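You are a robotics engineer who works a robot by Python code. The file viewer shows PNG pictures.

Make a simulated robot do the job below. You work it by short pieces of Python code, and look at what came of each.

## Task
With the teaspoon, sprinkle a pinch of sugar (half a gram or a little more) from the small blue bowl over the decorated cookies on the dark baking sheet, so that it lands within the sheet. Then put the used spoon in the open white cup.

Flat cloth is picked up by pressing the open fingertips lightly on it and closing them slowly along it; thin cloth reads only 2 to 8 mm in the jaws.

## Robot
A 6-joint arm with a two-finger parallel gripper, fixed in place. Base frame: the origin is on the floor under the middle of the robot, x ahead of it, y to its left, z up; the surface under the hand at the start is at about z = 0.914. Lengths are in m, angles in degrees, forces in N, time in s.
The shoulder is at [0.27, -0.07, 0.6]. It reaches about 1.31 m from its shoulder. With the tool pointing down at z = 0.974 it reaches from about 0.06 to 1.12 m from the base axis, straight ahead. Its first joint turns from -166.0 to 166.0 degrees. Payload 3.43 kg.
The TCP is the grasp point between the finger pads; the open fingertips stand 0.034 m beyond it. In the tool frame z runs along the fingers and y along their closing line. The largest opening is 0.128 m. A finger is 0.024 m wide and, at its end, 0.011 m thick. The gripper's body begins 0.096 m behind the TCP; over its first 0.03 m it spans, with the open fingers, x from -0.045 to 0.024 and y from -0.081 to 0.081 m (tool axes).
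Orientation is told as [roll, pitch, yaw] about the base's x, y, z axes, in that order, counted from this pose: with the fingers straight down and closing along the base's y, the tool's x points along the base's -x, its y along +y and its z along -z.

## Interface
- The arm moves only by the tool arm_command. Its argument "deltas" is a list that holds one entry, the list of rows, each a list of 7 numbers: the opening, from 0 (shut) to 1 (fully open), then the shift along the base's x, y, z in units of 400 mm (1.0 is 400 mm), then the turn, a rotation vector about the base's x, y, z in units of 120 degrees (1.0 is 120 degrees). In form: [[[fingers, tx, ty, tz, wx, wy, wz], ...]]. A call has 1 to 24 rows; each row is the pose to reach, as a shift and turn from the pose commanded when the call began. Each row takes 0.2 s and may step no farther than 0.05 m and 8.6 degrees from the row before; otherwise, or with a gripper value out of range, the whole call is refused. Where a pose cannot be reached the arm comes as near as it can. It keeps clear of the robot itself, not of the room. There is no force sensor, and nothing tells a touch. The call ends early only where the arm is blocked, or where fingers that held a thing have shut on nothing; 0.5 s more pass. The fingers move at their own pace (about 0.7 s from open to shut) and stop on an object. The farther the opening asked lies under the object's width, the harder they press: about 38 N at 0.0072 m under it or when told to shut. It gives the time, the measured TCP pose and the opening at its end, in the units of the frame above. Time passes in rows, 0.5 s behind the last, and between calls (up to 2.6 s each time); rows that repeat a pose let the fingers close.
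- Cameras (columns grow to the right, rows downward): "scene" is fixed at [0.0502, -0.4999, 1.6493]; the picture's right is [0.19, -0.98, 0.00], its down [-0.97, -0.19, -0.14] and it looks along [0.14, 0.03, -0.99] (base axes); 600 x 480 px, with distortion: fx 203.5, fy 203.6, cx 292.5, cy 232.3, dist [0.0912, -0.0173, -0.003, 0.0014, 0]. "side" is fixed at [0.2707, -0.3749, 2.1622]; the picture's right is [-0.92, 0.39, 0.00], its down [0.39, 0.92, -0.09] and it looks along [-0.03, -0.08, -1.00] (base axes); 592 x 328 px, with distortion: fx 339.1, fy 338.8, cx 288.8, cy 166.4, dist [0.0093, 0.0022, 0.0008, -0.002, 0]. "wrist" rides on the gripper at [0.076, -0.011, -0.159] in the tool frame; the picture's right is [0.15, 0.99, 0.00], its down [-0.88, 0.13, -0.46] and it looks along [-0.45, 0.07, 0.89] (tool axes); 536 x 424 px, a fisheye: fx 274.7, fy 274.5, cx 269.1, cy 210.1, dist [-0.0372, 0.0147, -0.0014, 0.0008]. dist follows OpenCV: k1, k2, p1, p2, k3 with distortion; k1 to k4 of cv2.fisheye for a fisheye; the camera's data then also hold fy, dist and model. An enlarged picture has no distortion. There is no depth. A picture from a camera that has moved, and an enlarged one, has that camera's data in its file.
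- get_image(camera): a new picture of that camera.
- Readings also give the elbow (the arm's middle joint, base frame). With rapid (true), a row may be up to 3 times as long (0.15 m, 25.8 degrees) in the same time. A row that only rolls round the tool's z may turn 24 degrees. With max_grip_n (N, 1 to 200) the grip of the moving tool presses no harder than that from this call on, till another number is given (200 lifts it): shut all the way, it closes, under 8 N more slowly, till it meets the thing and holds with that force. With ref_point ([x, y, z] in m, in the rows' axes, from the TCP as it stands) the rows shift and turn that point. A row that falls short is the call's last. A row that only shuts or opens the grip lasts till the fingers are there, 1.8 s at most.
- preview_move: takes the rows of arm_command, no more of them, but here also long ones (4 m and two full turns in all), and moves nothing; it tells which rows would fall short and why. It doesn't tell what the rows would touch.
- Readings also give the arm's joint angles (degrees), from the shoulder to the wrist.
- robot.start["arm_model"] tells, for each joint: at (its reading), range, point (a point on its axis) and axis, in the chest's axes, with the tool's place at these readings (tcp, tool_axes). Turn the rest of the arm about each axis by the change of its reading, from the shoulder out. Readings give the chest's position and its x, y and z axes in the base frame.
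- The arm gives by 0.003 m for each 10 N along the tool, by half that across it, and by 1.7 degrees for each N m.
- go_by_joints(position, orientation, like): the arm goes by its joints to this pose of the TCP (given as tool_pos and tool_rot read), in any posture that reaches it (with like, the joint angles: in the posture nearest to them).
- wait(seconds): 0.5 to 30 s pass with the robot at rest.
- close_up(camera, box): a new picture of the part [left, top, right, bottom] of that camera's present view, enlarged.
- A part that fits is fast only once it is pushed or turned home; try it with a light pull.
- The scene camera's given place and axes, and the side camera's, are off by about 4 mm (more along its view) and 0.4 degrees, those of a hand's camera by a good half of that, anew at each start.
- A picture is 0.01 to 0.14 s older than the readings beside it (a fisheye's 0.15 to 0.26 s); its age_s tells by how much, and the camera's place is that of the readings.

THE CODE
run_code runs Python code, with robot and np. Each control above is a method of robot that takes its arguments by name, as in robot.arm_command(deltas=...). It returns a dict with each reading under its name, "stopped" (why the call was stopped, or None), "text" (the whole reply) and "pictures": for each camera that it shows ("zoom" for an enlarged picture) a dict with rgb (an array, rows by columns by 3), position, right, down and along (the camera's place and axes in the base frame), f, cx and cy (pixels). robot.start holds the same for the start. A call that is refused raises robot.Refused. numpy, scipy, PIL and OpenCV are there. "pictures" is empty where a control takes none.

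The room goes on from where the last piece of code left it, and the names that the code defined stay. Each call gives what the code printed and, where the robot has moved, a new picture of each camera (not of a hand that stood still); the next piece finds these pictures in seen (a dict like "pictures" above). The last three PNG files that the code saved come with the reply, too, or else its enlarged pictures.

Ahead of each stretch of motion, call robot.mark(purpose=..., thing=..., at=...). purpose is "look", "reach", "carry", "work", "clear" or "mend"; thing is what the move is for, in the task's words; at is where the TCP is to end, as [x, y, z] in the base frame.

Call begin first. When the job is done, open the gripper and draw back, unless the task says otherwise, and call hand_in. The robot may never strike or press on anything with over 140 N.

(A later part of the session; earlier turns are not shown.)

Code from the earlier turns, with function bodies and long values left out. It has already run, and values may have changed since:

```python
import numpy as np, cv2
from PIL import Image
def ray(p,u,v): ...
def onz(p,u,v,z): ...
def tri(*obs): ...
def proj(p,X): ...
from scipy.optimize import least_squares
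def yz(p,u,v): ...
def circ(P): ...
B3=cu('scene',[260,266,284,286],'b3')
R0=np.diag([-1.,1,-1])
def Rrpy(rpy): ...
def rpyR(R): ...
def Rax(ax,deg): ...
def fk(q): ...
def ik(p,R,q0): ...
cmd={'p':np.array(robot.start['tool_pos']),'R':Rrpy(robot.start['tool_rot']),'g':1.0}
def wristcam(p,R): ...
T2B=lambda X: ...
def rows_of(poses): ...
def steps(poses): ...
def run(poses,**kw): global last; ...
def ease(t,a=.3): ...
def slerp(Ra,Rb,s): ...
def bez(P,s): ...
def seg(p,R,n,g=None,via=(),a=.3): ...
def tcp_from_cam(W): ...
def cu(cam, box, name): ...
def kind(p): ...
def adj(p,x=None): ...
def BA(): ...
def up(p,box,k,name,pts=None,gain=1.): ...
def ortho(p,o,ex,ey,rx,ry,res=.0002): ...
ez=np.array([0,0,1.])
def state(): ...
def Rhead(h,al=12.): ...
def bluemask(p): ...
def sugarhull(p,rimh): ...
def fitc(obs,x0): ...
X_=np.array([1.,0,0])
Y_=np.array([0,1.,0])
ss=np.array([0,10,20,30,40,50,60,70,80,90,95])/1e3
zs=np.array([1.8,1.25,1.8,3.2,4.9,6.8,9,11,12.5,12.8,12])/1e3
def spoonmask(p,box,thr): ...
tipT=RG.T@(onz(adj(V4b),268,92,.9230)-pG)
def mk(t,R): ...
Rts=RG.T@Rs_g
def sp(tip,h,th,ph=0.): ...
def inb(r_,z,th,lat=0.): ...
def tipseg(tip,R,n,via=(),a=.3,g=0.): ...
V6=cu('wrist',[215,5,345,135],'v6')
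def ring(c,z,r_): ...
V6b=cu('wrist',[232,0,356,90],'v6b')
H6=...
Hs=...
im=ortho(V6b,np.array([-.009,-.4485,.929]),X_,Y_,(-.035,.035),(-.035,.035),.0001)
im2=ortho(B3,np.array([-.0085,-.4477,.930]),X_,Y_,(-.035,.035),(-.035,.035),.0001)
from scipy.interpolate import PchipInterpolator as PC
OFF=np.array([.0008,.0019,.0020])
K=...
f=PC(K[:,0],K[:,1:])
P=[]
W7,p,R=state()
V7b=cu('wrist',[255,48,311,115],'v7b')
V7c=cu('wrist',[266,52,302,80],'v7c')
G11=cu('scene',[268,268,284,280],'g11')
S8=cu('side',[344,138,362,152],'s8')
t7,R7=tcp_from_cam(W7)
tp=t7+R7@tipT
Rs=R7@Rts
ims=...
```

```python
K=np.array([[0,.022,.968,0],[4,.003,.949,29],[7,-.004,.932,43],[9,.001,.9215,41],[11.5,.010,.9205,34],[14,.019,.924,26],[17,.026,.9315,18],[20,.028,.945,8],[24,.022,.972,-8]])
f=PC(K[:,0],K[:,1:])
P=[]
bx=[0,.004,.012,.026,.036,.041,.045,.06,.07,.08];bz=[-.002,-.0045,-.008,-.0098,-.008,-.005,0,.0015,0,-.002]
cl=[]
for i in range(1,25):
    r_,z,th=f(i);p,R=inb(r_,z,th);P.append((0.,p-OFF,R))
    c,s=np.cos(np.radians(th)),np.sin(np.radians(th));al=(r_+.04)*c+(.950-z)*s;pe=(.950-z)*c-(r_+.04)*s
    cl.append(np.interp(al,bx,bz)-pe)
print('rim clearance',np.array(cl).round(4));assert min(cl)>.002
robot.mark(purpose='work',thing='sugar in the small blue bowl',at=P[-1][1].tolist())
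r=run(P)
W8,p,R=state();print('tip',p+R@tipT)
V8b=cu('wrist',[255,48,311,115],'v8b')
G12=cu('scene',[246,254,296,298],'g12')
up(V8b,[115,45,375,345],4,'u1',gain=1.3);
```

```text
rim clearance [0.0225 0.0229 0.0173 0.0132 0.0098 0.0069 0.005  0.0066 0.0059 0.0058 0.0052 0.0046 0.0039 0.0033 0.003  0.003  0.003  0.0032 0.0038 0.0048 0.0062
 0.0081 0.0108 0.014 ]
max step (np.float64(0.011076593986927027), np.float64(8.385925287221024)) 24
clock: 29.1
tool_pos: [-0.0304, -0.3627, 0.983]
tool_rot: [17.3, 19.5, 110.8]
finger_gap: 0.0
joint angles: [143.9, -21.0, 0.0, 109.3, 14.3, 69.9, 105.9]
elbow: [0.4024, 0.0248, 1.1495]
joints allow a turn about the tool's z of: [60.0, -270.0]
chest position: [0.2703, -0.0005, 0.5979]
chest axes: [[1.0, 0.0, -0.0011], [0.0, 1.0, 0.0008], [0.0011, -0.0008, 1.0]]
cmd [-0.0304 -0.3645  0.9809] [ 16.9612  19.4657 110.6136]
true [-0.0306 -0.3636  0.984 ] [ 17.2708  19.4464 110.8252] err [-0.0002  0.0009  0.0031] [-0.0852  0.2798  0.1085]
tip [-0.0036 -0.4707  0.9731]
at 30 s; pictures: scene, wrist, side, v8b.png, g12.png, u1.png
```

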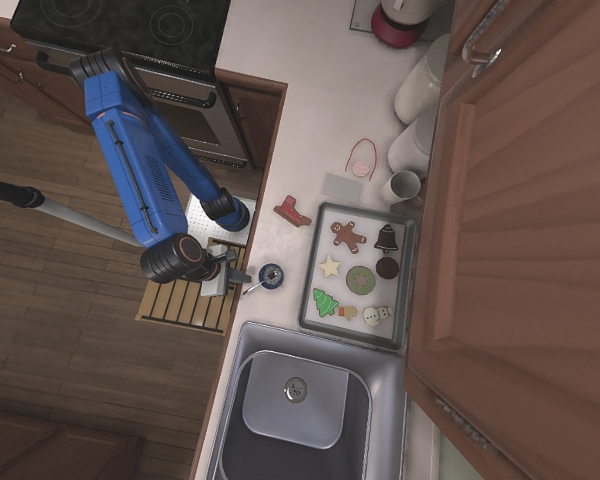

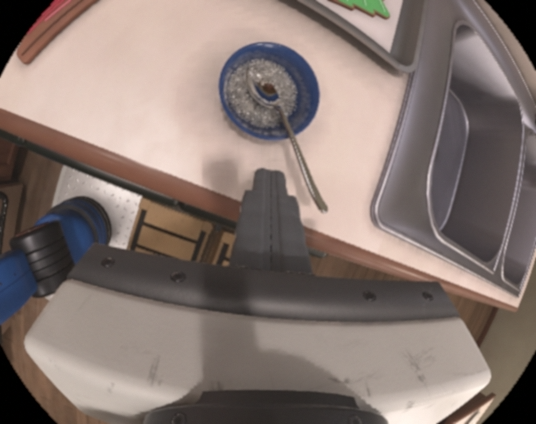

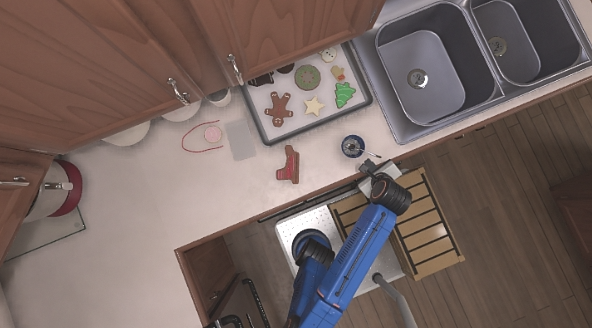

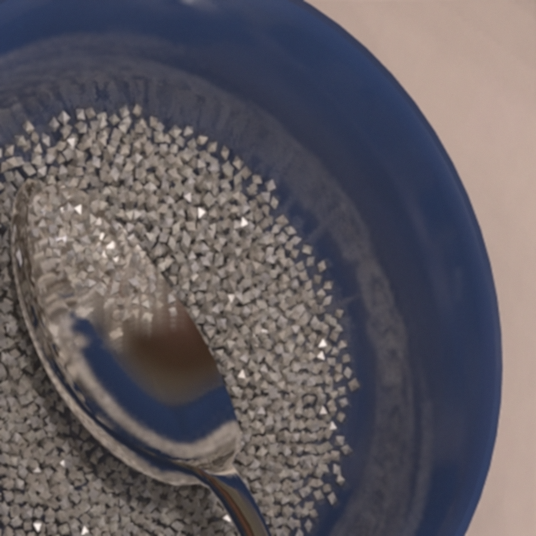

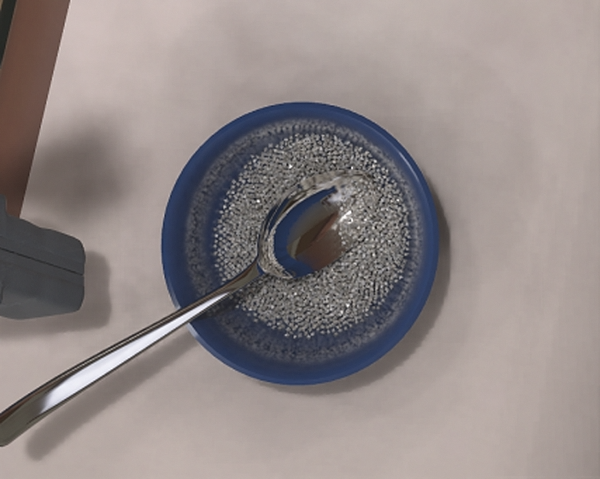

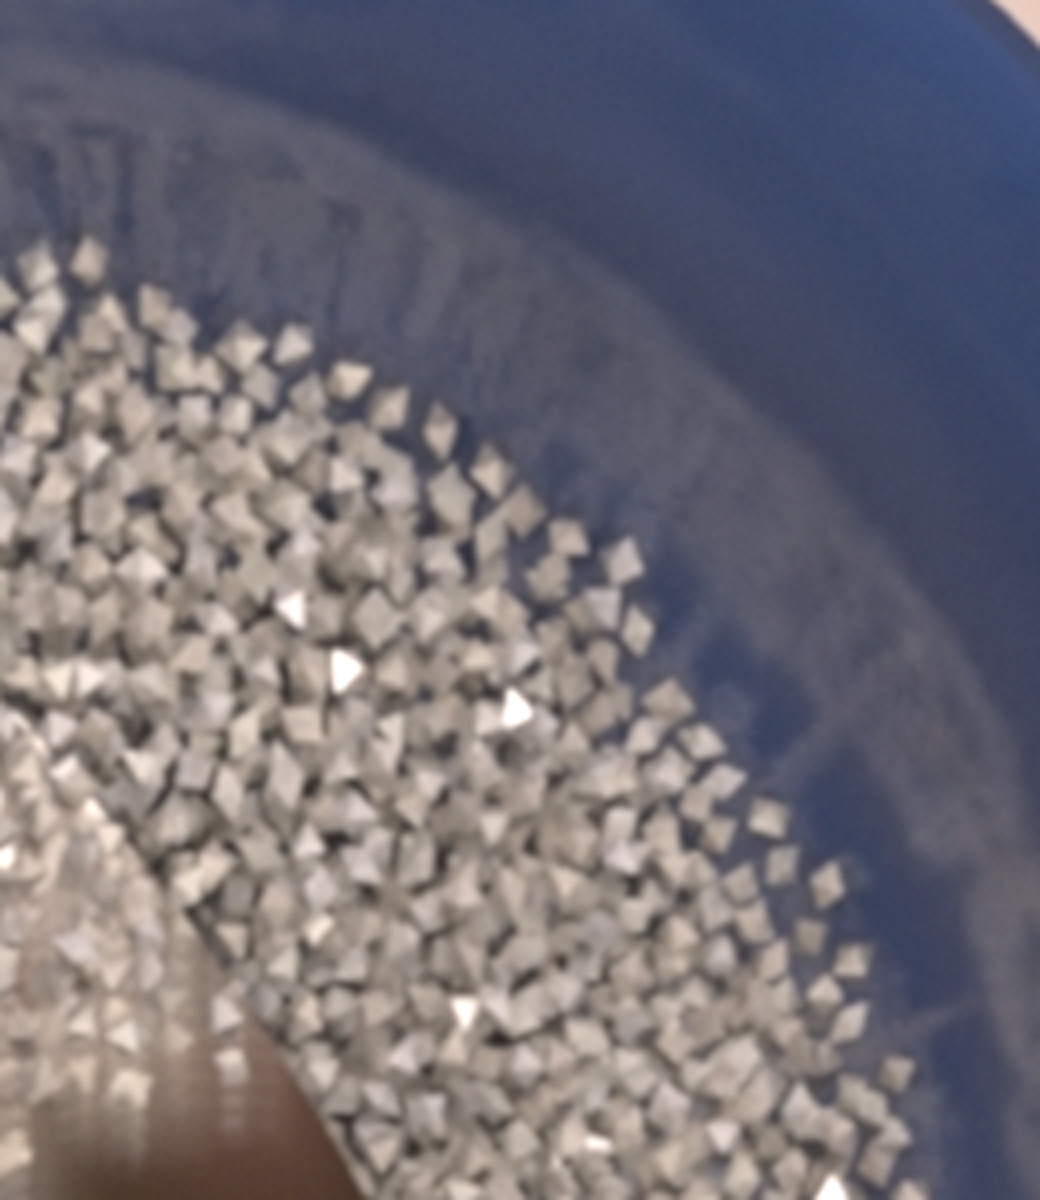

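```python
r=robot.wait(seconds=.5)
W8,t8,R8=state()
V8=cu('wrist',[205,30,365,230],'v8')
G13=cu('scene',[228,246,308,310],'g13')
S9=cu('side',[330,128,395,168],'s9')
```

```text
true [-0.0306 -0.3636  0.984 ] [ 17.2624  19.4158 110.8187] err [-0.0002  0.0009  0.0031] [-0.0538  0.2832  0.1049]
at 34 s; pictures: scene, wrist, side, v8.png, g13.png, s9.png
```

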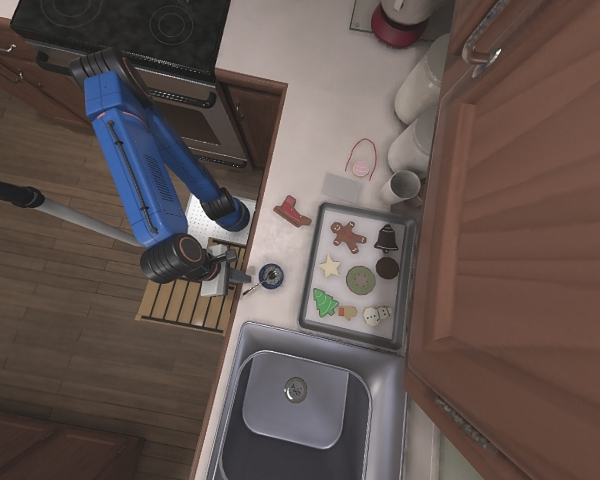

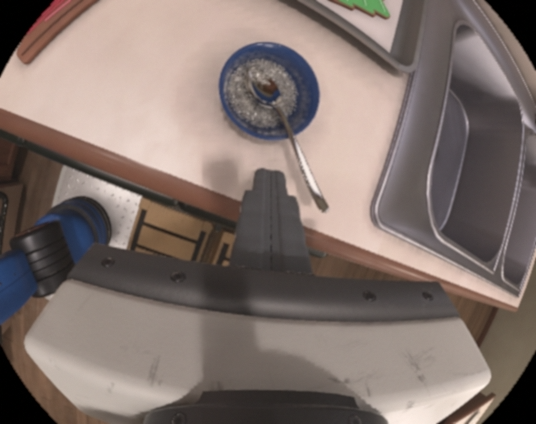

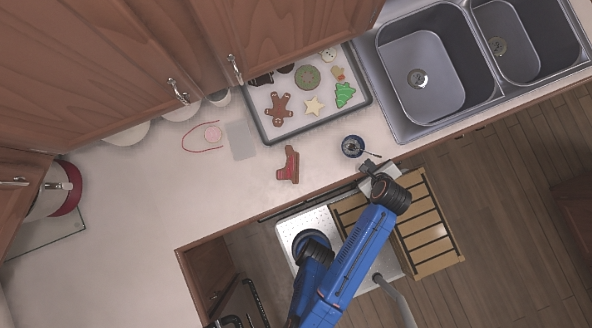

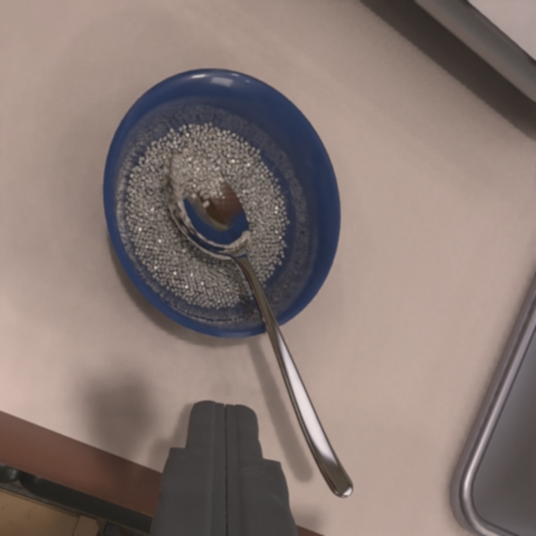

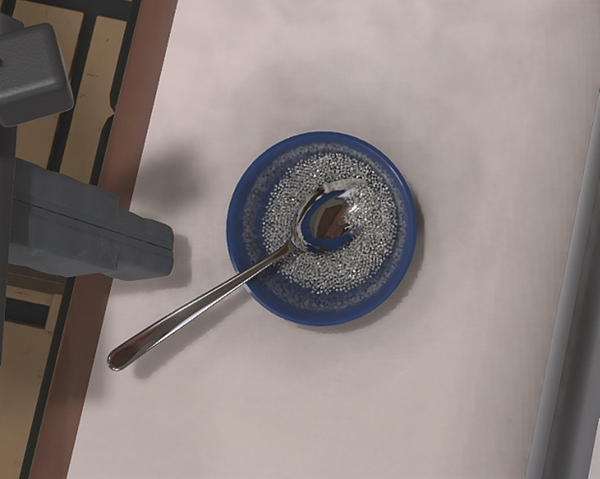

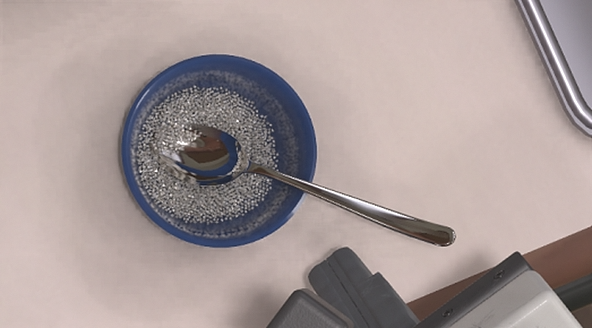

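```python
V8c=cu('wrist',[238,55,305,135],'v8c')
V8d=cu('wrist',[262,100,345,220],'v8d')
G14=cu('scene',[238,260,288,300],'g14')
print(tri((adj(V8),346,497),(adj(G13),109,364),(adj(S9),456,239)),tri((adj(V8),239,254),(adj(G13),291,246),(adj(S9),248,167)))
for c in (V8,G13,S9):
    H=bluemask(c)
    for z in (.949,.951): print(z,circ([onz(adj(c),*q,z) for q in H]))
```

```text
(array([-0.0804, -0.3731,  0.9754]), [0.0006, 0.0008, 0.0013]) (array([-0.0181, -0.4366,  0.9534]), [0.0002, 0.0007, 0.0008])
0.949 (array([-0.0101, -0.4503]), np.float64(0.04295421204044689), np.float64(8.312060913706992e-05))
0.951 (array([-0.0097, -0.4495]), np.float64(0.042531260140334294), np.float64(8.230215576770563e-05))
0.949 (array([-0.0086, -0.4474]), np.float64(0.042863176887410606), np.float64(8.607792605945505e-05))
0.951 (array([-0.0084, -0.4476]), np.float64(0.042741176168121446), np.float64(8.58329239467544e-05))
0.949 (array([-0.0093, -0.4487]), np.float64(0.04293370334153638), np.float64(8.958086823878724e-05))
0.951 (array([-0.0089, -0.4486]), np.float64(0.04286265798339889), np.float64(8.943263260173042e-05))
at 36 s; pictures: v8c.png, v8d.png, g14.png
```

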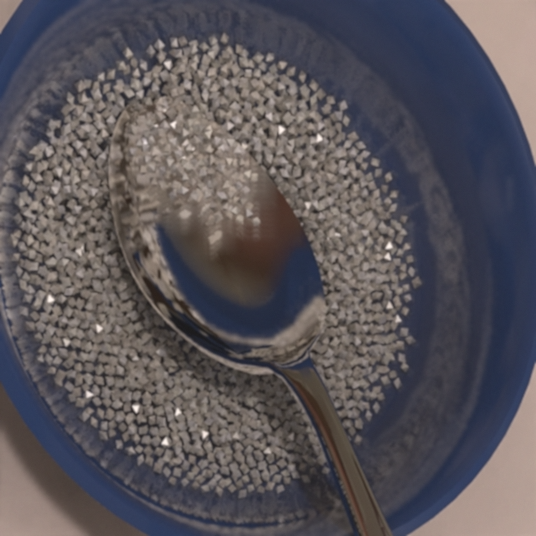

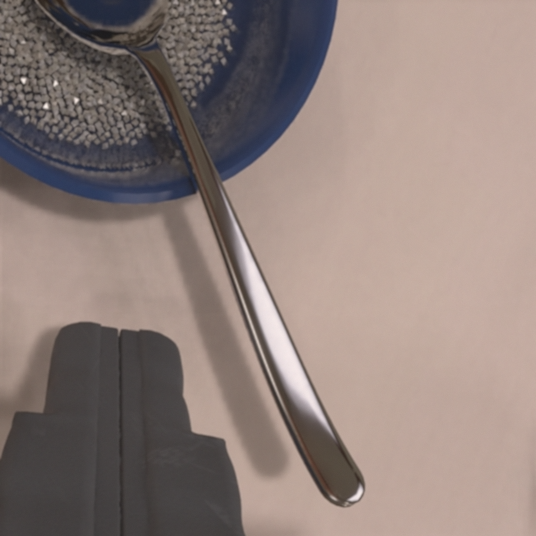

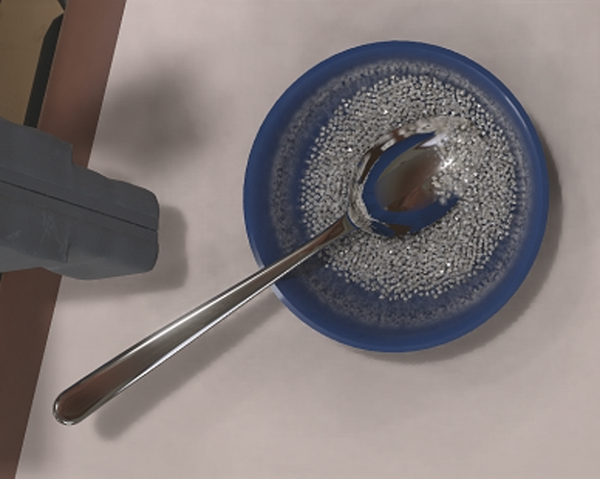

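```python
BCz=np.array([-.0095,-.4492,.950])
def loc(c,ref=None):
    ref=c if ref is None else ref
    cc,_,_=circ([onz(adj(ref),*q,BCz[2]) for q in bluemask(ref)]);a_=adj(c);a_['position']=a_['position']+np.r_[BCz[:2]-cc,0];return a_
sg_=np.linspace(0,.095,200);CLm=np.c_[sg_,0*sg_,PC(ss,zs)(sg_)]
so=np.array([96,99,102.6,106,110,115,120,125,129,135,138.3,140.3])/1e3;wo=np.array([2.5,7.3,10.8,12.5,13.7,14.3,14,13,11.7,8.7,6,3])/1e3
s2=np.linspace(so[0],so[-1],200);w2=PC(so,wo)(s2)
RLm=np.c_[s2,w2,.009+0*s2];RRm=np.c_[s2,-w2,.009+0*s2]
TIPm=np.array([.140,0,.0095]);ENDm=np.array([0,0,.0016]);NECKm=np.array([.0955,0,.012])
def dcurve(c,X,q):
    U=proj(c,X);d=np.linalg.norm(U-q,axis=1);i=min(max(d.argmin(),1),len(U)-2);t=U[i+1]-U[i-1];t/=np.linalg.norm(t);e=q-U[i];return e[0]*t[1]-e[1]*t[0]
def fitspoon(ptsobs,curveobs,x0,extra=None):
    def T(x):
        Rs=Rax('z',x[3])@Rax('y',x[4])@Rax('x',x[5]);return lambda X:(np.atleast_2d(X)-TIPm)@Rs.T+x[:3]
    def res(x):
        t=T(x);r=[]
        for c,X,q in ptsobs:
            k=((x[:3]-c['position'])@c['along'])/c['f']/.0004;r+=list((proj(c,t(X))[0]-q)*k)
        for c,X,qs in curveobs:
            k=((x[:3]-c['position'])@c['along'])/c['f']/.0004;Xw=t(X);r+=[dcurve(c,Xw,np.array(q,float))*k for q in qs]
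        if extra: r+=extra(t)
        return np.array(r)
    s=least_squares(res,x0,x_scale=[.001]*3+[1]*3,diff_step=None);print('rms',s.fun.std().round(2),'x',s.x,'sd',np.sqrt(np.diag(np.linalg.inv(s.jac.T@s.jac))));return s.x,T(s.x)
cV8d,cV8c,cG14,cS9=loc(V8d,V8),loc(V8c,V8),loc(G14),loc(S9)
po=[(cV8d,ENDm,(349,504)),(cG14,ENDm,(55,417)),(cS9,ENDm,(456,239)),(cV8d,NECKm,(145,50)),(cG14,NECKm,(349,222)),(cS9,NECKm,(248,167))]
co=[(cV8d,CLm,[(155,66),(175,108),(207,180),(240,260),(272,340),(305,415),(332,472)]),(cG14,CLm,[(330,235),(275,272),(200,319),(130,367),(80,400)]),(cS9,CLm,[(265,171),(305,186),(350,203),(395,221),(435,234)]),
    (cV8c,RRm,[(250,152),(280,192),(305,235),(320,280),(326,315)]),(cG14,RLm,[(360,165),(385,137),(415,121),(450,116)]),(cG14,RRm,[(380,236),(415,234),(450,212)])]
def onrim(t):
    C=t(CLm);d=np.linalg.norm(C[:,:2]-BCz[:2],axis=1);return [(np.interp(.0403,d[::-1],C[::-1,2])-.9522)/.0005]
xs,Ts=fitspoon(po,co,[.005,-.465,.93,-46,22,20],onrim)
print('end',Ts(ENDm),'neck',Ts(NECKm))
xs2,_=fitspoon(po,co,xs)
allm=np.vstack([CLm[::5],RLm[::8],RRm[::8]])
up(V8,[80,60,400,520],2,'u1',proj(loc(V8),Ts(allm)),gain=1.3);up(G14,[30,30,570,450],2,'u2',proj(cG14,Ts(allm)),gain=1.3);up(S9,[110,40,470,270],3,'u3',proj(cS9,Ts(allm)),gain=1.3);
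```

```text
rms 1.59 x [  0.0101  -0.4673   0.9263 -44.9201  20.9257   4.2671] sd [0.0002 0.0001 0.0005 0.1619 0.4152 1.1785]
end [[-0.0841 -0.3726  0.9689]] neck [[-0.0189 -0.4387  0.9445]]
rms 1.57 x [  0.0101  -0.4673   0.9266 -44.9358  21.0541   4.5175] sd [0.0002 0.0001 0.0005 0.1618 0.4173 1.1818]
at 36 s; pictures: u1.png, u2.png, u3.png
```

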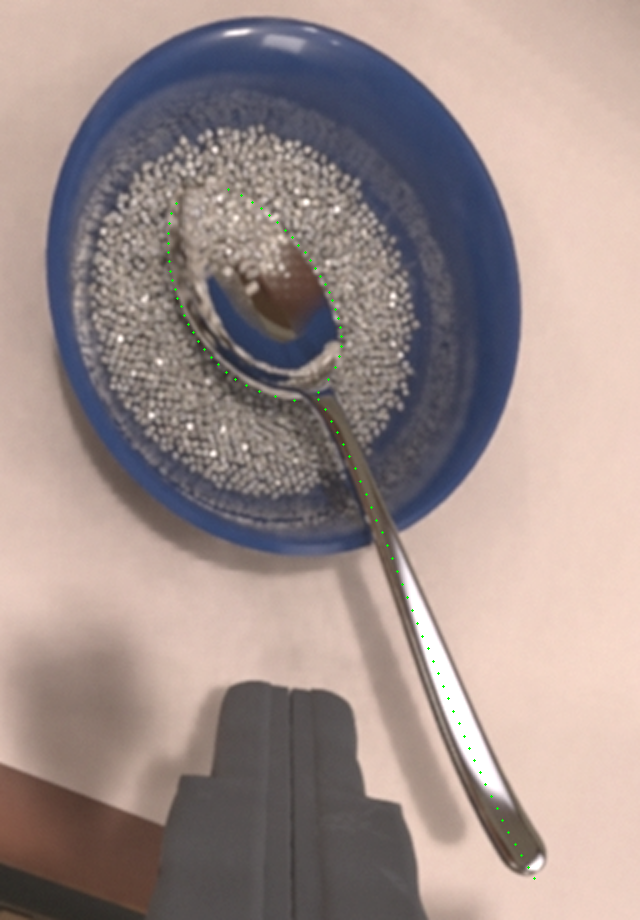

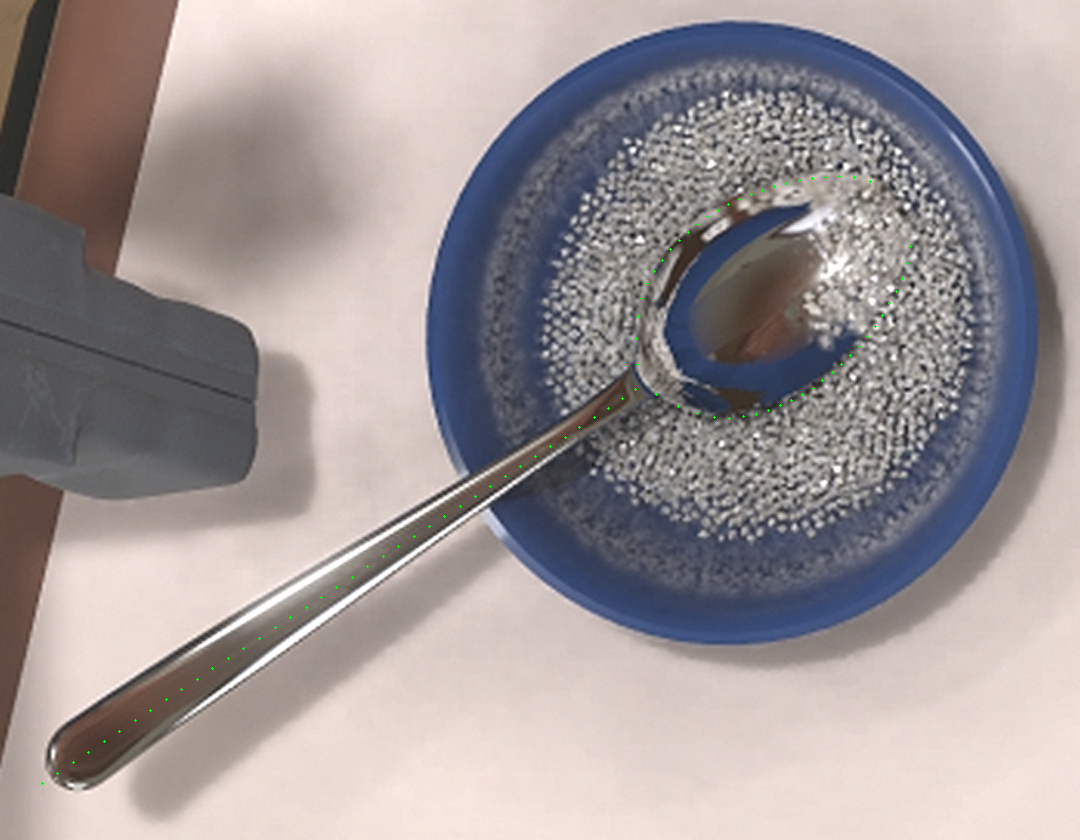

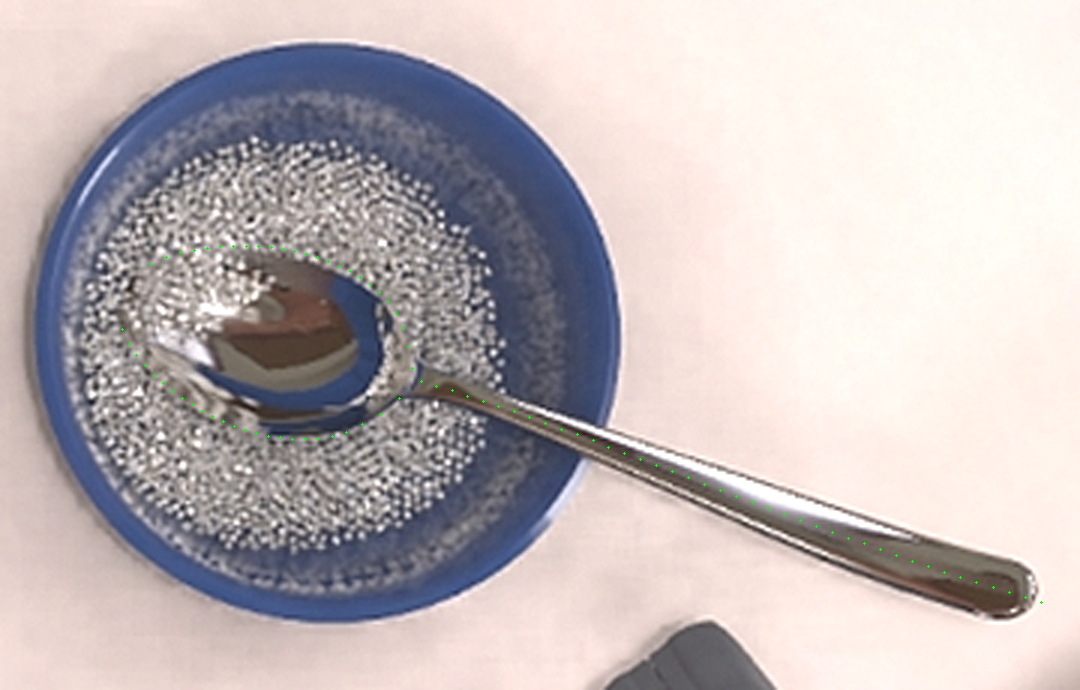

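```python
Rsp=Rax('z',xs[3])@Rax('y',xs[4])@Rax('x',xs[5])
AL2=25.
Rg2=Rsp@Rax('y',-AL2)@Rax('z',-180)@R0
hp=Ts([.030,0,.0032])[0]
pg2=hp-Rg2@np.array([0,0,.022]);print(hp,pg2,rpyR(Rg2))
OFF=np.array([.0005,.0015,.0023])
FT=np.array([0,0,.034]);f0=cmd['p']+cmd['R']@FT;f1=pg2-OFF-Rg2[:,2]*.028+Rg2@FT;print(f0,f1)
P=[];n=11
for i in range(1,n+1):
    s=ease(i/n);Ri=slerp(cmd['R'],Rg2,ease((i-1)/(n-1)));ft=bez([f0,f0+[0,0,.04],f1+[0,0,.022],f1],s)
    P.append((.25*ease((i-3)/6),ft-Ri@FT,Ri))
# finger-to-handle clearance on the way
Hw=Ts(CLm);dm=[]
for g,p,R in P:
    L=(Hw-p)@R;gap=g*.064
    d=np.c_[np.maximum(np.abs(L[:,0])-.012,0),np.maximum(np.maximum(gap-np.abs(L[:,1]),np.abs(L[:,1])-gap-.016),0),np.maximum(L[:,2]-.034,0)];dm.append(np.linalg.norm(d,axis=1).min())
print(np.array(dm));assert min(dm)>.008
print(robot.preview_move(deltas=rows_of(P))['text'])
robot.mark(purpose='mend',thing='teaspoon',at=pg2.tolist())
r=run(P,max_grip_n=200)
W9,t9,R9=state()
V9=cu('wrist',[205,30,365,230],'v9')
V9b=cu('wrist',[225,100,325,220],'v9b')
up(V9,[0,0,536,536],2,'u1',proj(adj(V9),Ts(allm)),gain=1.3);
```

```text
[-0.0639 -0.3929  0.9597] [-0.0661 -0.3928  0.9816] [ -3.995    4.0115 133.2735]
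[-0.0359 -0.3781  0.9503] [-0.066  -0.3943  0.9733]
[0.0129 0.0153 0.0185 0.0189 0.0203 0.0219 0.0215 0.0218 0.0207 0.0181 0.0173]
every row is in reach
max step (np.float64(0.011760285545064671), np.float64(5.295287124585809)) 11
clock: 38.4
tool_pos: [-0.0684, -0.3933, 1.0088]
tool_rot: [-3.8, 4.1, 133.2]
finger_gap: 0.0328
joint angles: [138.7, -4.2, 0.0, 89.3, 4.0, 98.8, 88.4]
elbow: [0.2659, -0.074, 1.1736]
joints allow a turn about the tool's z of: [80.0, -260.0]
chest position: [0.2702, -0.0009, 0.598]
chest axes: [[1.0, 0.0, -0.0008], [0.0, 1.0, 0.0013], [0.0008, -0.0013, 1.0]]
cmd [-0.0694 -0.3942  1.0072] [ -3.995    4.0115 133.2735]
true [-0.0693 -0.3945  1.0091] [ -3.8216   4.1079 133.205 ] err [ 0.0001 -0.0003  0.0019] [-0.1888  0.0599 -0.0807]
at 38 s; pictures: scene, wrist, side, v9.png, v9b.png, u1.png
```

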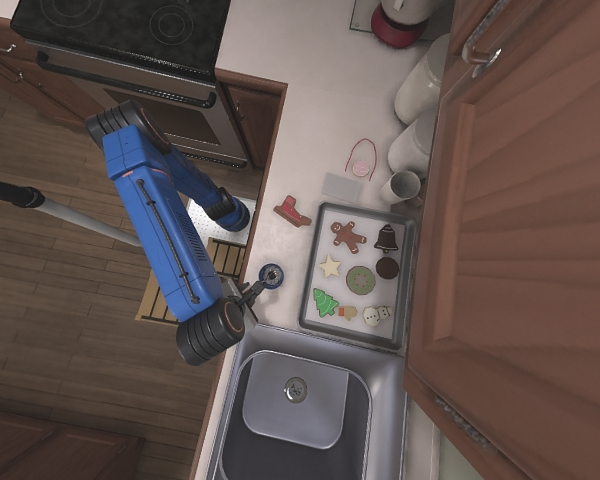

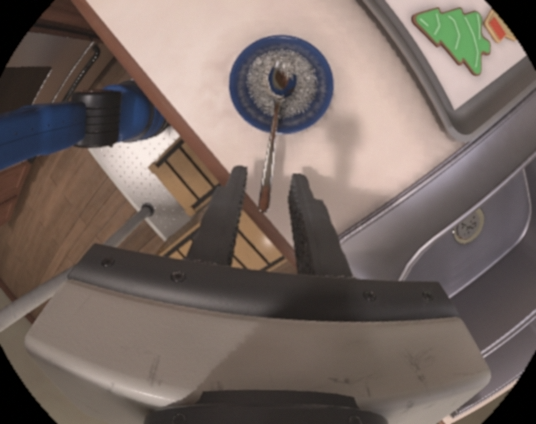

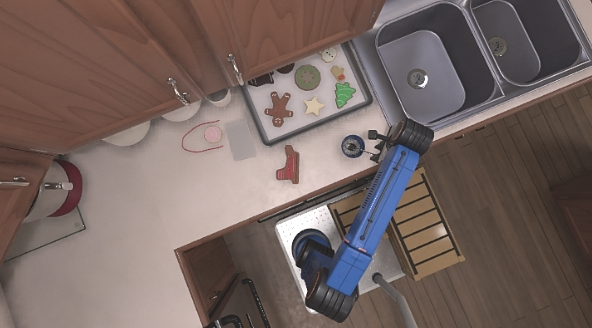

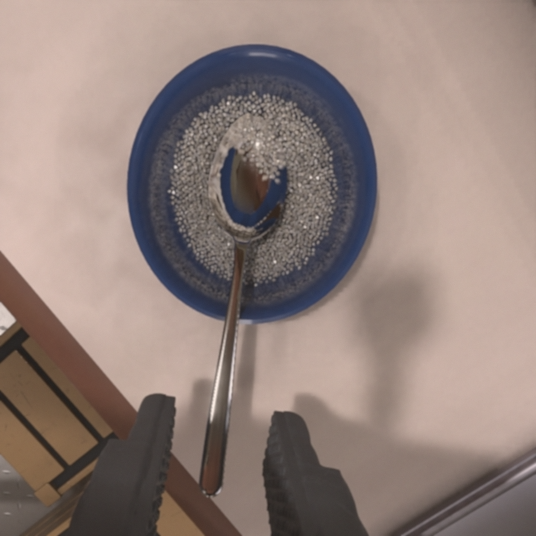

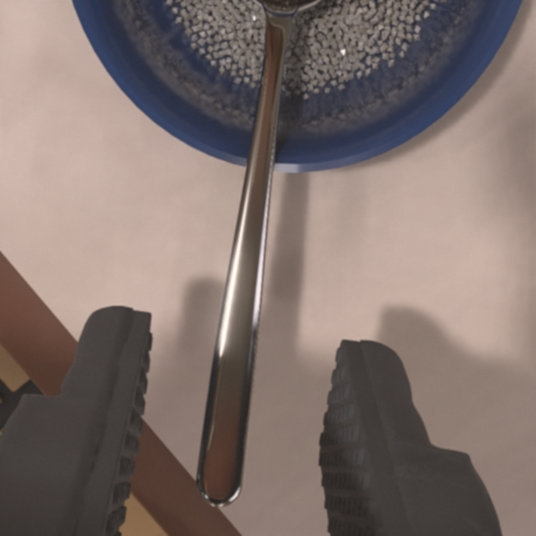

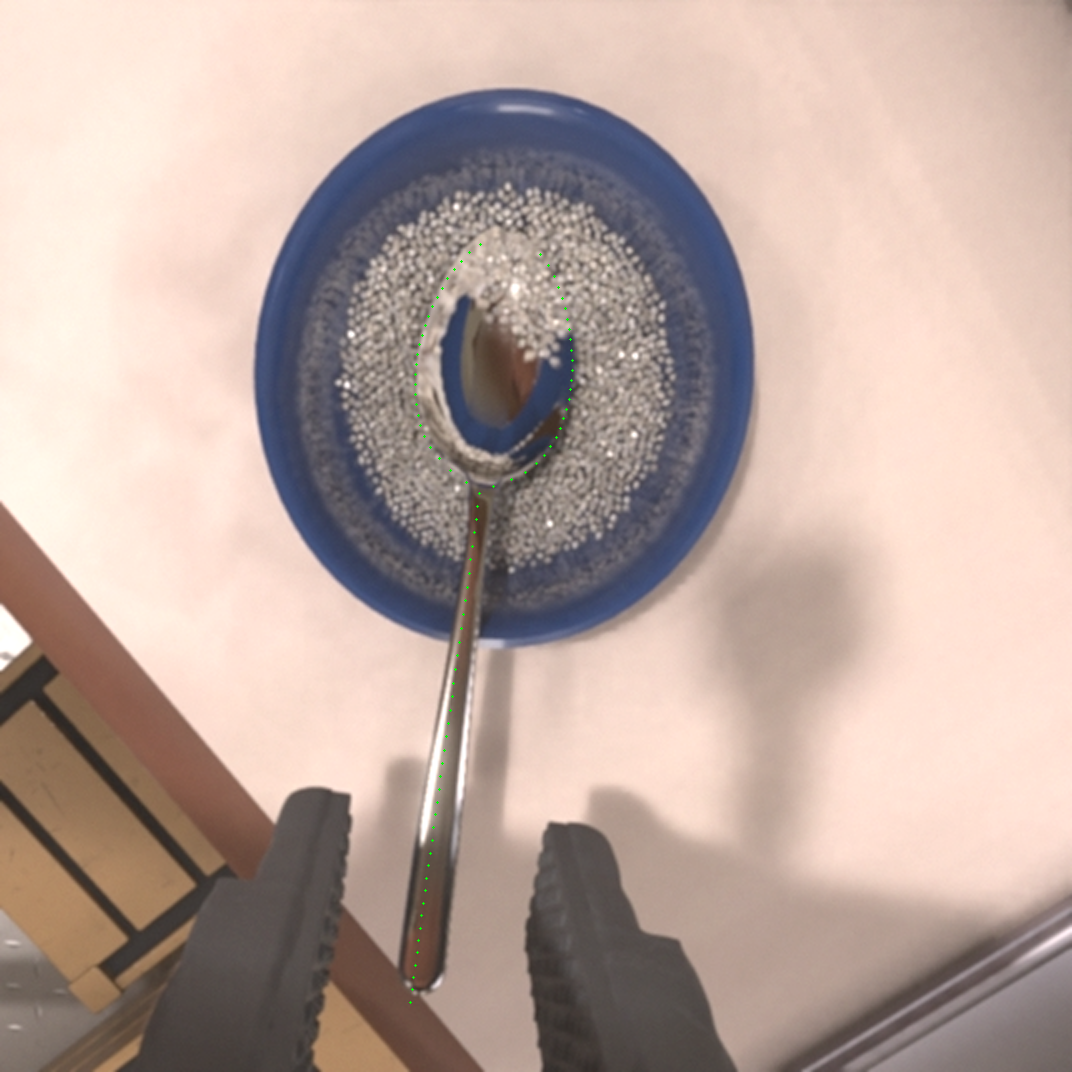

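```python
V9c=cu('wrist',[248,45,318,120],'v9c')
cV9b,cV9c=loc(V9b,V9),loc(V9c,V9)
print(circ([onz(adj(V9),*q,.95) for q in bluemask(V9)]),cV9b['position'],cV8d['position'])
print('end',tri((cV9b,218,505),(cV8d,349,504)),tri((cV9b,218,505),(cV8d,349,504),(cG14,55,417),(cS9,456,239)))
print('neck',tri((cV9b,281,14),(cV8d,145,48)),tri((cV9b,281,14),(cV8d,145,48),(cG14,349,222),(cS9,248,167)))
up(V8c,[90,60,350,400],3,'u1',gain=1.5);
```

```text
(array([-0.0099, -0.4503]), np.float64(0.04256458397858241), np.float64(7.654796159755736e-05)) [-0.0246 -0.4411  1.176 ] [ 0.0318 -0.3631  1.1521]
end (array([-0.0841, -0.3736,  0.9675]), [0.0001, 0.0001]) (array([-0.0837, -0.3735,  0.9682]), [0.0004, 0.0001, 0.0008, 0.0006])
neck (array([-0.0197, -0.438 ,  0.9461]), [0.0, 0.0]) (array([-0.0196, -0.4378,  0.9464]), [0.0003, 0.0001, 0.0002, 0.0003])
at 38 s; pictures: v9c.png, u1.png
```

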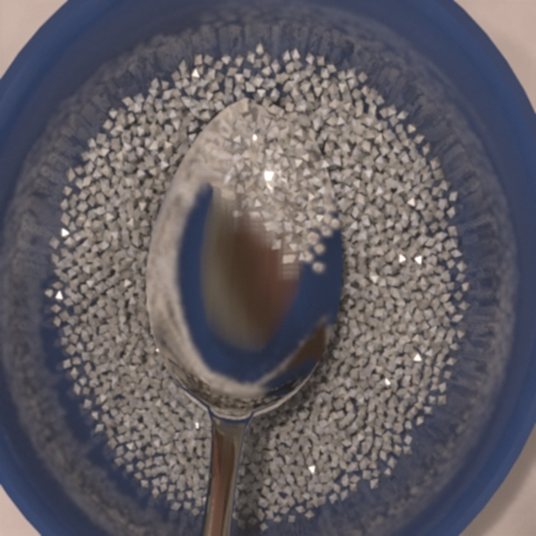

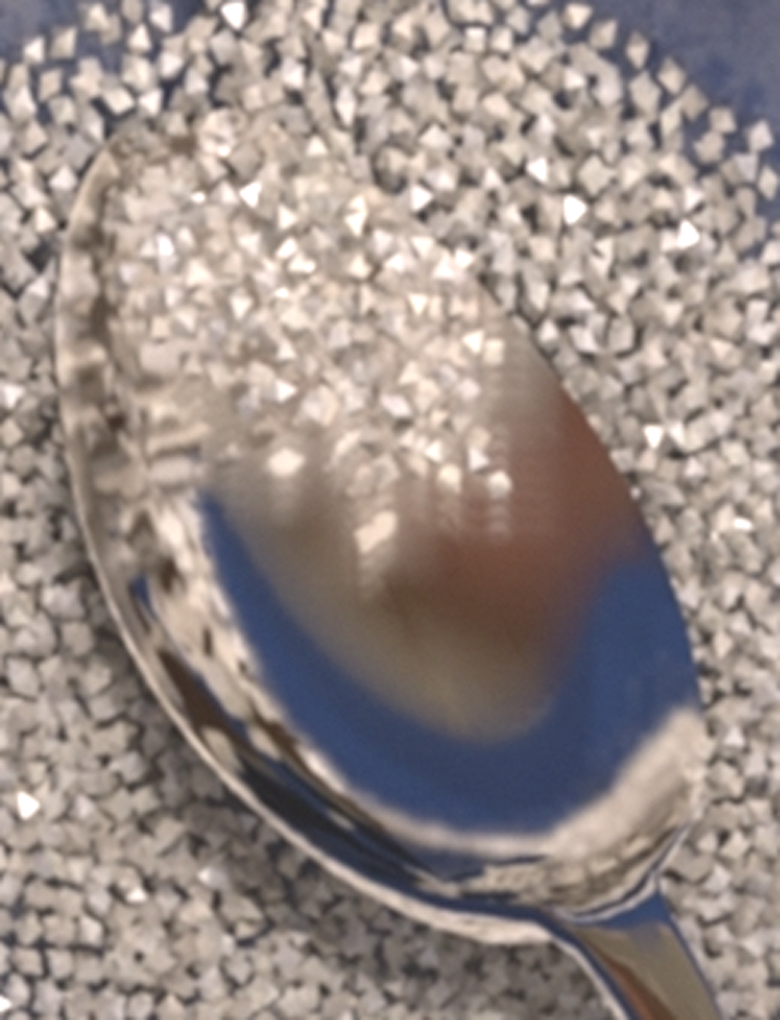

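```python
print('tip corner',tri((cV9c,243,98),(cV8c,135,99)))
NECKm=np.array([.0945,0,.0125]);ENDm=np.array([.001,0,.0012])
po2=[(cV8d,ENDm,(349,504)),(cG14,ENDm,(55,417)),(cS9,ENDm,(456,239)),(cV9b,ENDm,(218,505)),(cV8d,NECKm,(145,48)),(cG14,NECKm,(349,222)),(cS9,NECKm,(248,167)),(cV9b,NECKm,(281,14)),(cV9c,TIPm,(265,101)),(cV8c,TIPm,(157,96))]
co2=co+[(cV9b,CLm,[(275,45),(264,130),(253,210),(241,300),(229,400),(220,480)]),(cV9c,RLm,[(205,131),(172,185),(152,240),(147,300),(163,360)]),(cV9c,RRm,[(340,225),(343,280),(330,345)])]
xs,Ts=fitspoon(po2,co2,xs,onrim)
sh=adj(V9b)['position']-cV9b['position'];print(sh)
Rsp=Rax('z',xs[3])@Rax('y',xs[4])@Rax('x',xs[5])
Rg2=Rsp@Rax('y',-AL2)@Rax('z',-180)@R0
hp=Ts([.030,0,.0032])[0]+sh
pg2=hp-Rg2@np.array([0,0,.022]);print(hp,pg2,rpyR(Rg2))
OFF=t9-cmd['p']
P=seg(pg2-OFF,Rg2,6,g=.16)+[(.1,pg2-OFF,Rg2),(0.,pg2-OFF,Rg2)]
robot.mark(purpose='mend',thing='teaspoon',at=pg2.tolist())
r=run(P)
W10,t10,R10=state()
V10=cu('wrist',[205,30,365,230],'v10')
V10c=cu('wrist',[245,40,320,125],'v10c')
G15=cu('scene',[238,260,288,300],'g15')
```

```text
tip corner (array([ 0.013 , -0.4646,  0.9332]), [0.0001, 0.0001])
rms 1.13 x [  0.0108  -0.4673   0.9285 -44.5354  19.5335   5.4064] sd [0.0001 0.0001 0.0004 0.1068 0.2914 0.9603]
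[-0.0004 -0.0011  0.    ]
[-0.0646 -0.3938  0.9593] [-0.0674 -0.3937  0.9811] [ -5.1168   5.3646 133.1726]
max step (np.float64(0.006671900217558301), np.float64(0.41791881248750545)) 8
clock: 40.7
tool_pos: [-0.0675, -0.392, 0.9819]
tool_rot: [-5.4, 5.3, 133.1]
finger_gap: 0.008
joint angles: [139.2, -4.1, 0.0, 92.6, 5.1, 97.0, 87.8]
elbow: [0.2677, -0.0716, 1.1747]
joints allow a turn about the tool's z of: [80.0, -260.0]
chest position: [0.2702, -0.0009, 0.598]
chest axes: [[1.0, 0.0, -0.0008], [0.0, 1.0, 0.0013], [0.0008, -0.0013, 1.0]]
cmd [-0.0675 -0.3933  0.9792] [ -5.1168   5.3646 133.1726]
true [-0.0669 -0.3919  0.9809] [ -5.4329   5.3256 133.1826] err [0.0007 0.0014 0.0017] [ 0.2438 -0.2028  0.0395]
at 42 s; pictures: scene, wrist, side, v10.png, v10c.png, g15.png
```

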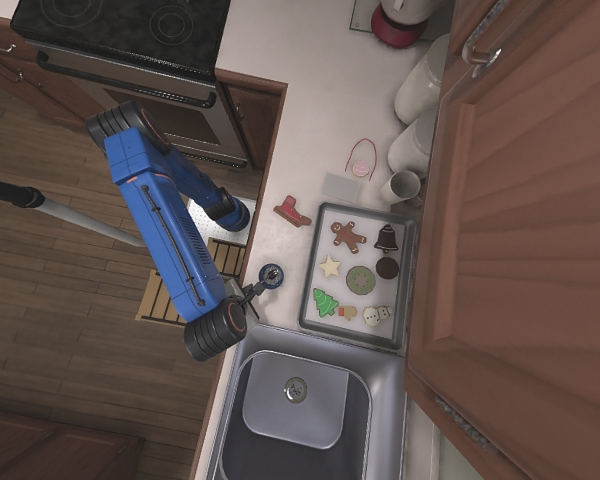

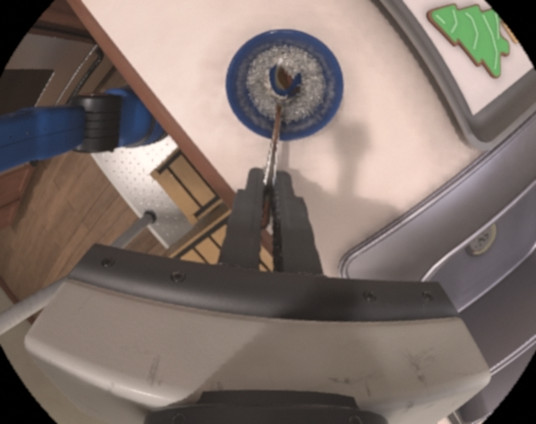

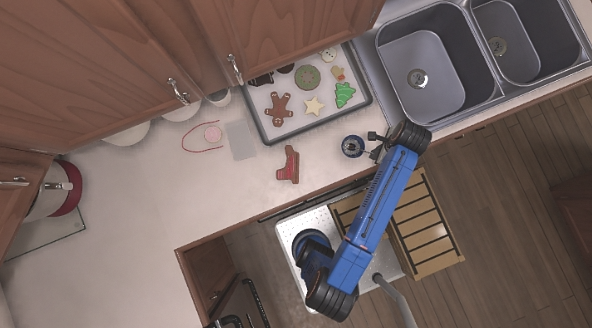

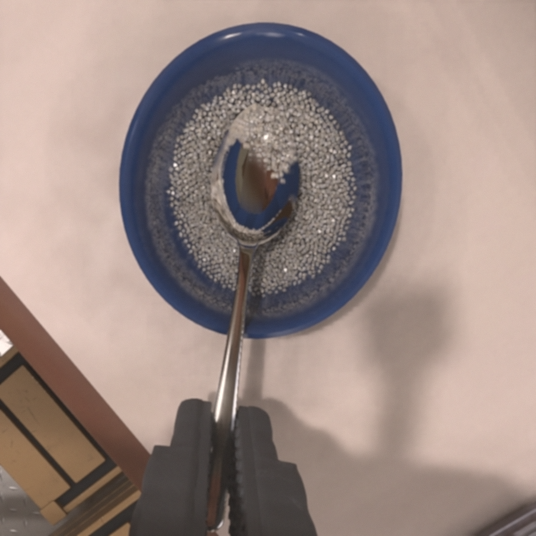

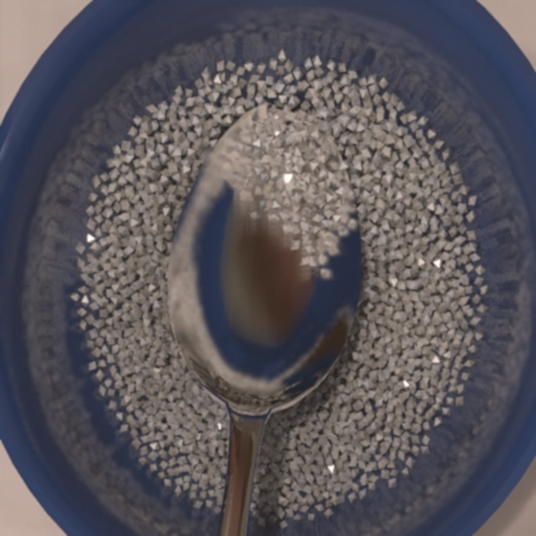

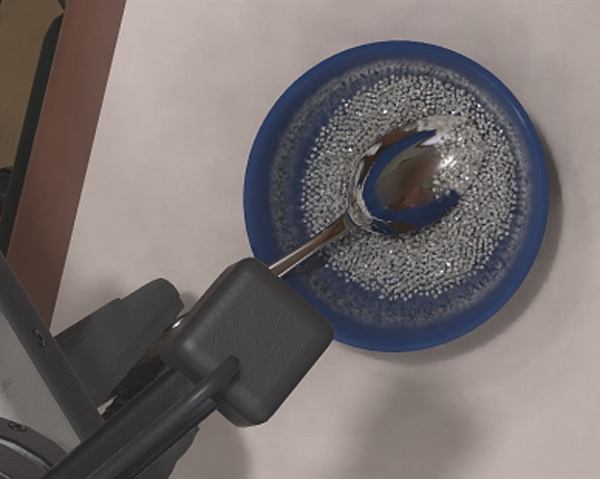

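```python
def orthoc(c,o,ex,ey,rx,ry,res):
    xs_=np.arange(rx[0],rx[1],res);ys_=np.arange(ry[1],ry[0],-res)
    Xg,Yg=np.meshgrid(xs_,ys_);Pw=o+Xg.reshape(-1,1)*ex+Yg.reshape(-1,1)*ey
    q=proj(c,Pw).astype(np.float32).reshape(len(ys_),len(xs_),2)
    return cv2.remap(c['rgb'],q[...,0],q[...,1],cv2.INTER_CUBIC)
def sweep(c1,c2,ua,zs_,sig=10):
    va=np.cross(ez,ua);S=[]
    for z in zs_:
        I=[]
        for c in (c1,c2):
            g=cv2.cvtColor(orthoc(c,np.r_[BCz[:2],z],ua,va,(-.036,.036),(-.036,.036),.0002),cv2.COLOR_RGB2GRAY).astype(np.float32)
            g=np.minimum(g,170);g=g-cv2.GaussianBlur(g,(0,0),6);I.append(g)
        Gs=lambda a:cv2.GaussianBlur(a,(0,0),sig)
        S.append(Gs(I[0]*I[1])/np.sqrt(Gs(I[0]**2)*Gs(I[1]**2)+1))
    S=np.array(S);return zs_[S.argmax(0)],S.max(0)
ua=Rax('z',xs[3])@X_
Z,Sc=sweep(cV8c,cV9c,ua,np.arange(.920,.944,.0004))
print('cols r=-30..30 step 4, rows lat=+28..-28')
for i in range(40,321,20): print(' '.join(('%4.1f'%((Z[i,j]-.9)*1e3) if Sc[i,j]>.4 else '  . ') for j in range(30,331,20)))
print(circ([onz(adj(V10),*q,.95) for q in bluemask(V10)]))
ims=[np.clip(orthoc(c,np.r_[BCz[:2],.932],ua,np.cross(ez,ua),(-.036,.036),(-.036,.036),.00012)*1.4,0,255).astype(np.uint8) for c in (cV8c,cV9c)]
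Image.fromarray(np.hstack(ims)).save('o.png')
```

```text
cols r=-30..30 step 4, rows lat=+28..-28
  .    .    .    .  28.0 28.0 28.0 28.0 28.4 28.8   .  30.4   .    .    .    . 
  .    .    .  28.0 27.6 27.6 27.6 27.6 28.0   .    .  30.8   .  31.6   .    . 
  .    .  27.6 27.6   .    .    .    .    .    .    .    .    .  31.6 31.6 31.6
  .  28.0 27.6   .    .    .    .    .    .    .    .    .    .    .  31.6 32.4
  .  28.0   .    .    .    .    .  30.8 40.0 40.0   .    .    .    .  30.8 32.4
28.4 28.0   .    .    .    .  31.2 39.6 39.6 39.6   .    .    .    .  30.4 31.2
  .    .    .    .    .  43.2 42.0 40.0   .  24.4   .    .    .    .    .  30.4
  .    .    .    .    .  43.6 42.8 40.0   .    .    .    .    .    .    .  30.8
  .    .    .    .    .    .    .    .    .  21.2   .    .  32.4   .  32.0 32.4
  .    .    .    .    .    .    .    .    .  28.0   .    .  32.0 31.6 32.0 32.4
  .    .    .    .    .    .    .    .    .    .    .    .    .    .  32.4 32.0
  .  28.4 28.4   .    .  28.8   .    .    .    .  30.8   .    .    .  31.6 31.6
  .  28.4 28.8   .    .    .    .    .  30.4 30.4 31.2 30.8   .    .  31.6 31.6
  .    .  29.6 29.2 28.8   .    .  30.0 30.4 30.8 31.2 30.8 30.8 31.2 31.2   . 
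  .    .    .  29.2 29.2 29.2 29.6   .  30.4 30.4 30.0 30.4 31.2 31.2   .    . 
(array([-0.0091, -0.4484]), np.float64(0.04247206252597719), np.float64(6.665722687700913e-05))
at 42 s; pictures: o.png
```

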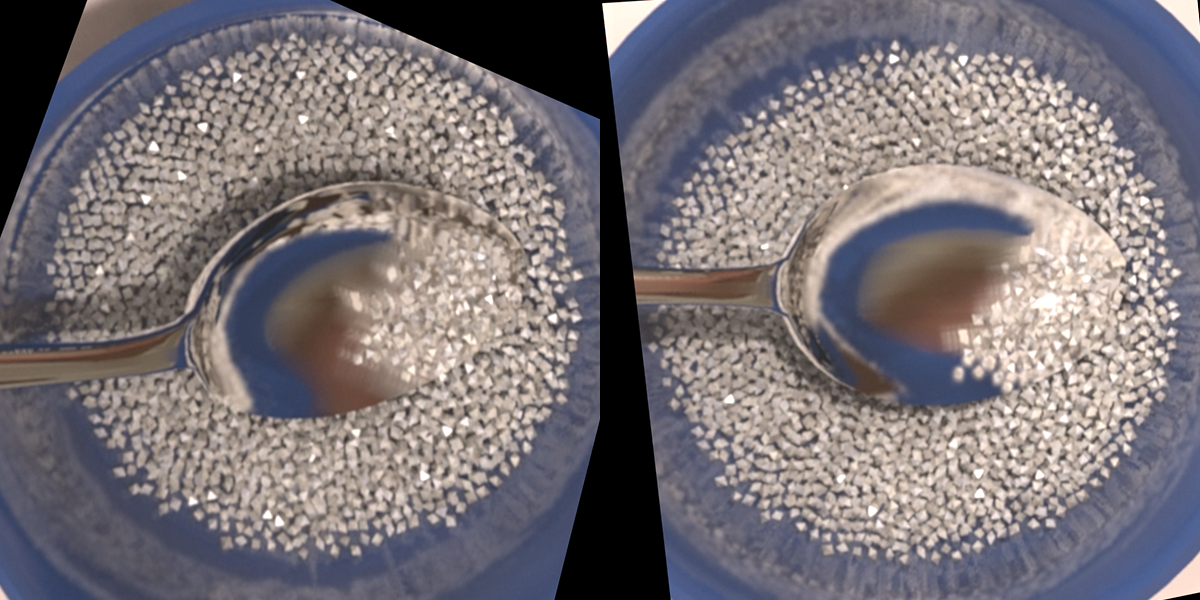

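```python
BC=np.array([-.0091,-.4484]);DZ=-.0013
tipW=onz(adj(V10c),290,105,.9295+DZ);neckW=onz(adj(V10c),248,417,.946+DZ)
HB=float(np.degrees(np.arctan2(*(-R10[:2,1]@np.array([[0,-1],[1,0]]))[::-1])));print(tipW,neckW,np.degrees(np.arctan2(*(tipW-neckW)[1::-1])))
HB=-44.8;ub=Rax('z',HB)@X_;vb=np.cross(ez,ub)
tipT=R10.T@(tipW-t10);Rts=R10.T@Rax('z',HB)@Rax('y',19.5)@Rax('x',8)
r0=(tipW[:2]-BC)@ub[:2];l0=(tipW[:2]-BC)@vb[:2];print(tipT,r0,l0)
OFF=t10-cmd['p'];dR=cmd['R']@R10.T
K=np.array([[0,r0,.9295,19.5,8],[3,.013,.932,29,4],[6,-.003,.930,42,0],[8,.001,.9235,41,0],[10.5,.010,.9225,34,0],[13,.019,.925,27,0],[16,.025,.930,21.5,0],[19.5,.027,.944,11,0],[24,.022,.970,-3,0]])
f=PC(K[:,0],K[:,1:]);P=[];cl=[]
for i in range(0,25):
    r_,z,th,ph=f(i);p,R=sp(np.r_[BC,z+DZ]+ub*r_+vb*l0*max(0,1-i/6),HB,th,ph)
    if i: P.append((0.,p-OFF,dR@R))
    c,s=np.cos(np.radians(th)),np.sin(np.radians(th));al=(r_+.04)*c+(.950-z)*s;pe=(.950-z)*c-(r_+.04)*s
    cl.append(np.interp(al,bx,bz)-pe)
print('rim clearance',(np.array(cl)-cl[0]).round(4));assert min(cl[2:])-cl[0]>.001
print(robot.preview_move(deltas=rows_of(P))['text'])
robot.mark(purpose='work',thing='sugar in the small blue bowl',at=P[-1][1].tolist())
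r=run(P)
W11,t11,R11=state();print('tip',t11+R11@tipT)
V11c=cu('wrist',[245,40,320,125],'v11c')
G16=cu('scene',[238,260,288,300],'g16')
up(V11c,[155,85,385,345],4,'u1',gain=1.3);
```

```text
[ 0.0119 -0.467   0.9282] [-0.0188 -0.437   0.9447] -44.388518875162966
[ 0.1033 -0.0001  0.0629] 0.028005382403942628 0.001558091001528813
rim clearance [0.     0.0037 0.0068 0.0078 0.0081 0.005  0.0016 0.0039 0.004  0.0041 0.0035 0.003  0.0027 0.0022 0.0021 0.0023 0.0024 0.0024 0.0028 0.0036 0.0048
 0.0064 0.0086 0.0113 0.0146]
every row is in reach
max step (np.float64(0.008082957659147736), np.float64(5.684504817362145)) 24
clock: 49.5
tool_pos: [-0.0806, -0.3797, 0.9778]
tool_rot: [3.1, 27.8, 137.1]
finger_gap: 0.008
joint angles: [153.0, -5.3, 0.0, 97.5, 27.3, 94.3, 71.2]
elbow: [0.2765, -0.0656, 1.1759]
joints allow a turn about the tool's z of: [100.0, -240.0]
chest position: [0.2701, -0.0008, 0.598]
chest axes: [[1.0, 0.0001, -0.0007], [-0.0001, 1.0, 0.0012], [0.0007, -0.0012, 1.0]]
cmd [-0.08   -0.3805  0.9742] [  3.0887  27.8807 136.8637]
true [-0.0811 -0.3787  0.9768] [  3.0364  27.7227 137.1334] err [-0.0011  0.0018  0.0026] [0.1416 0.084  0.2941]
tip [ 0.0051 -0.4632  0.9693]
at 50 s; pictures: scene, wrist, side, v11c.png, g16.png, u1.png
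```

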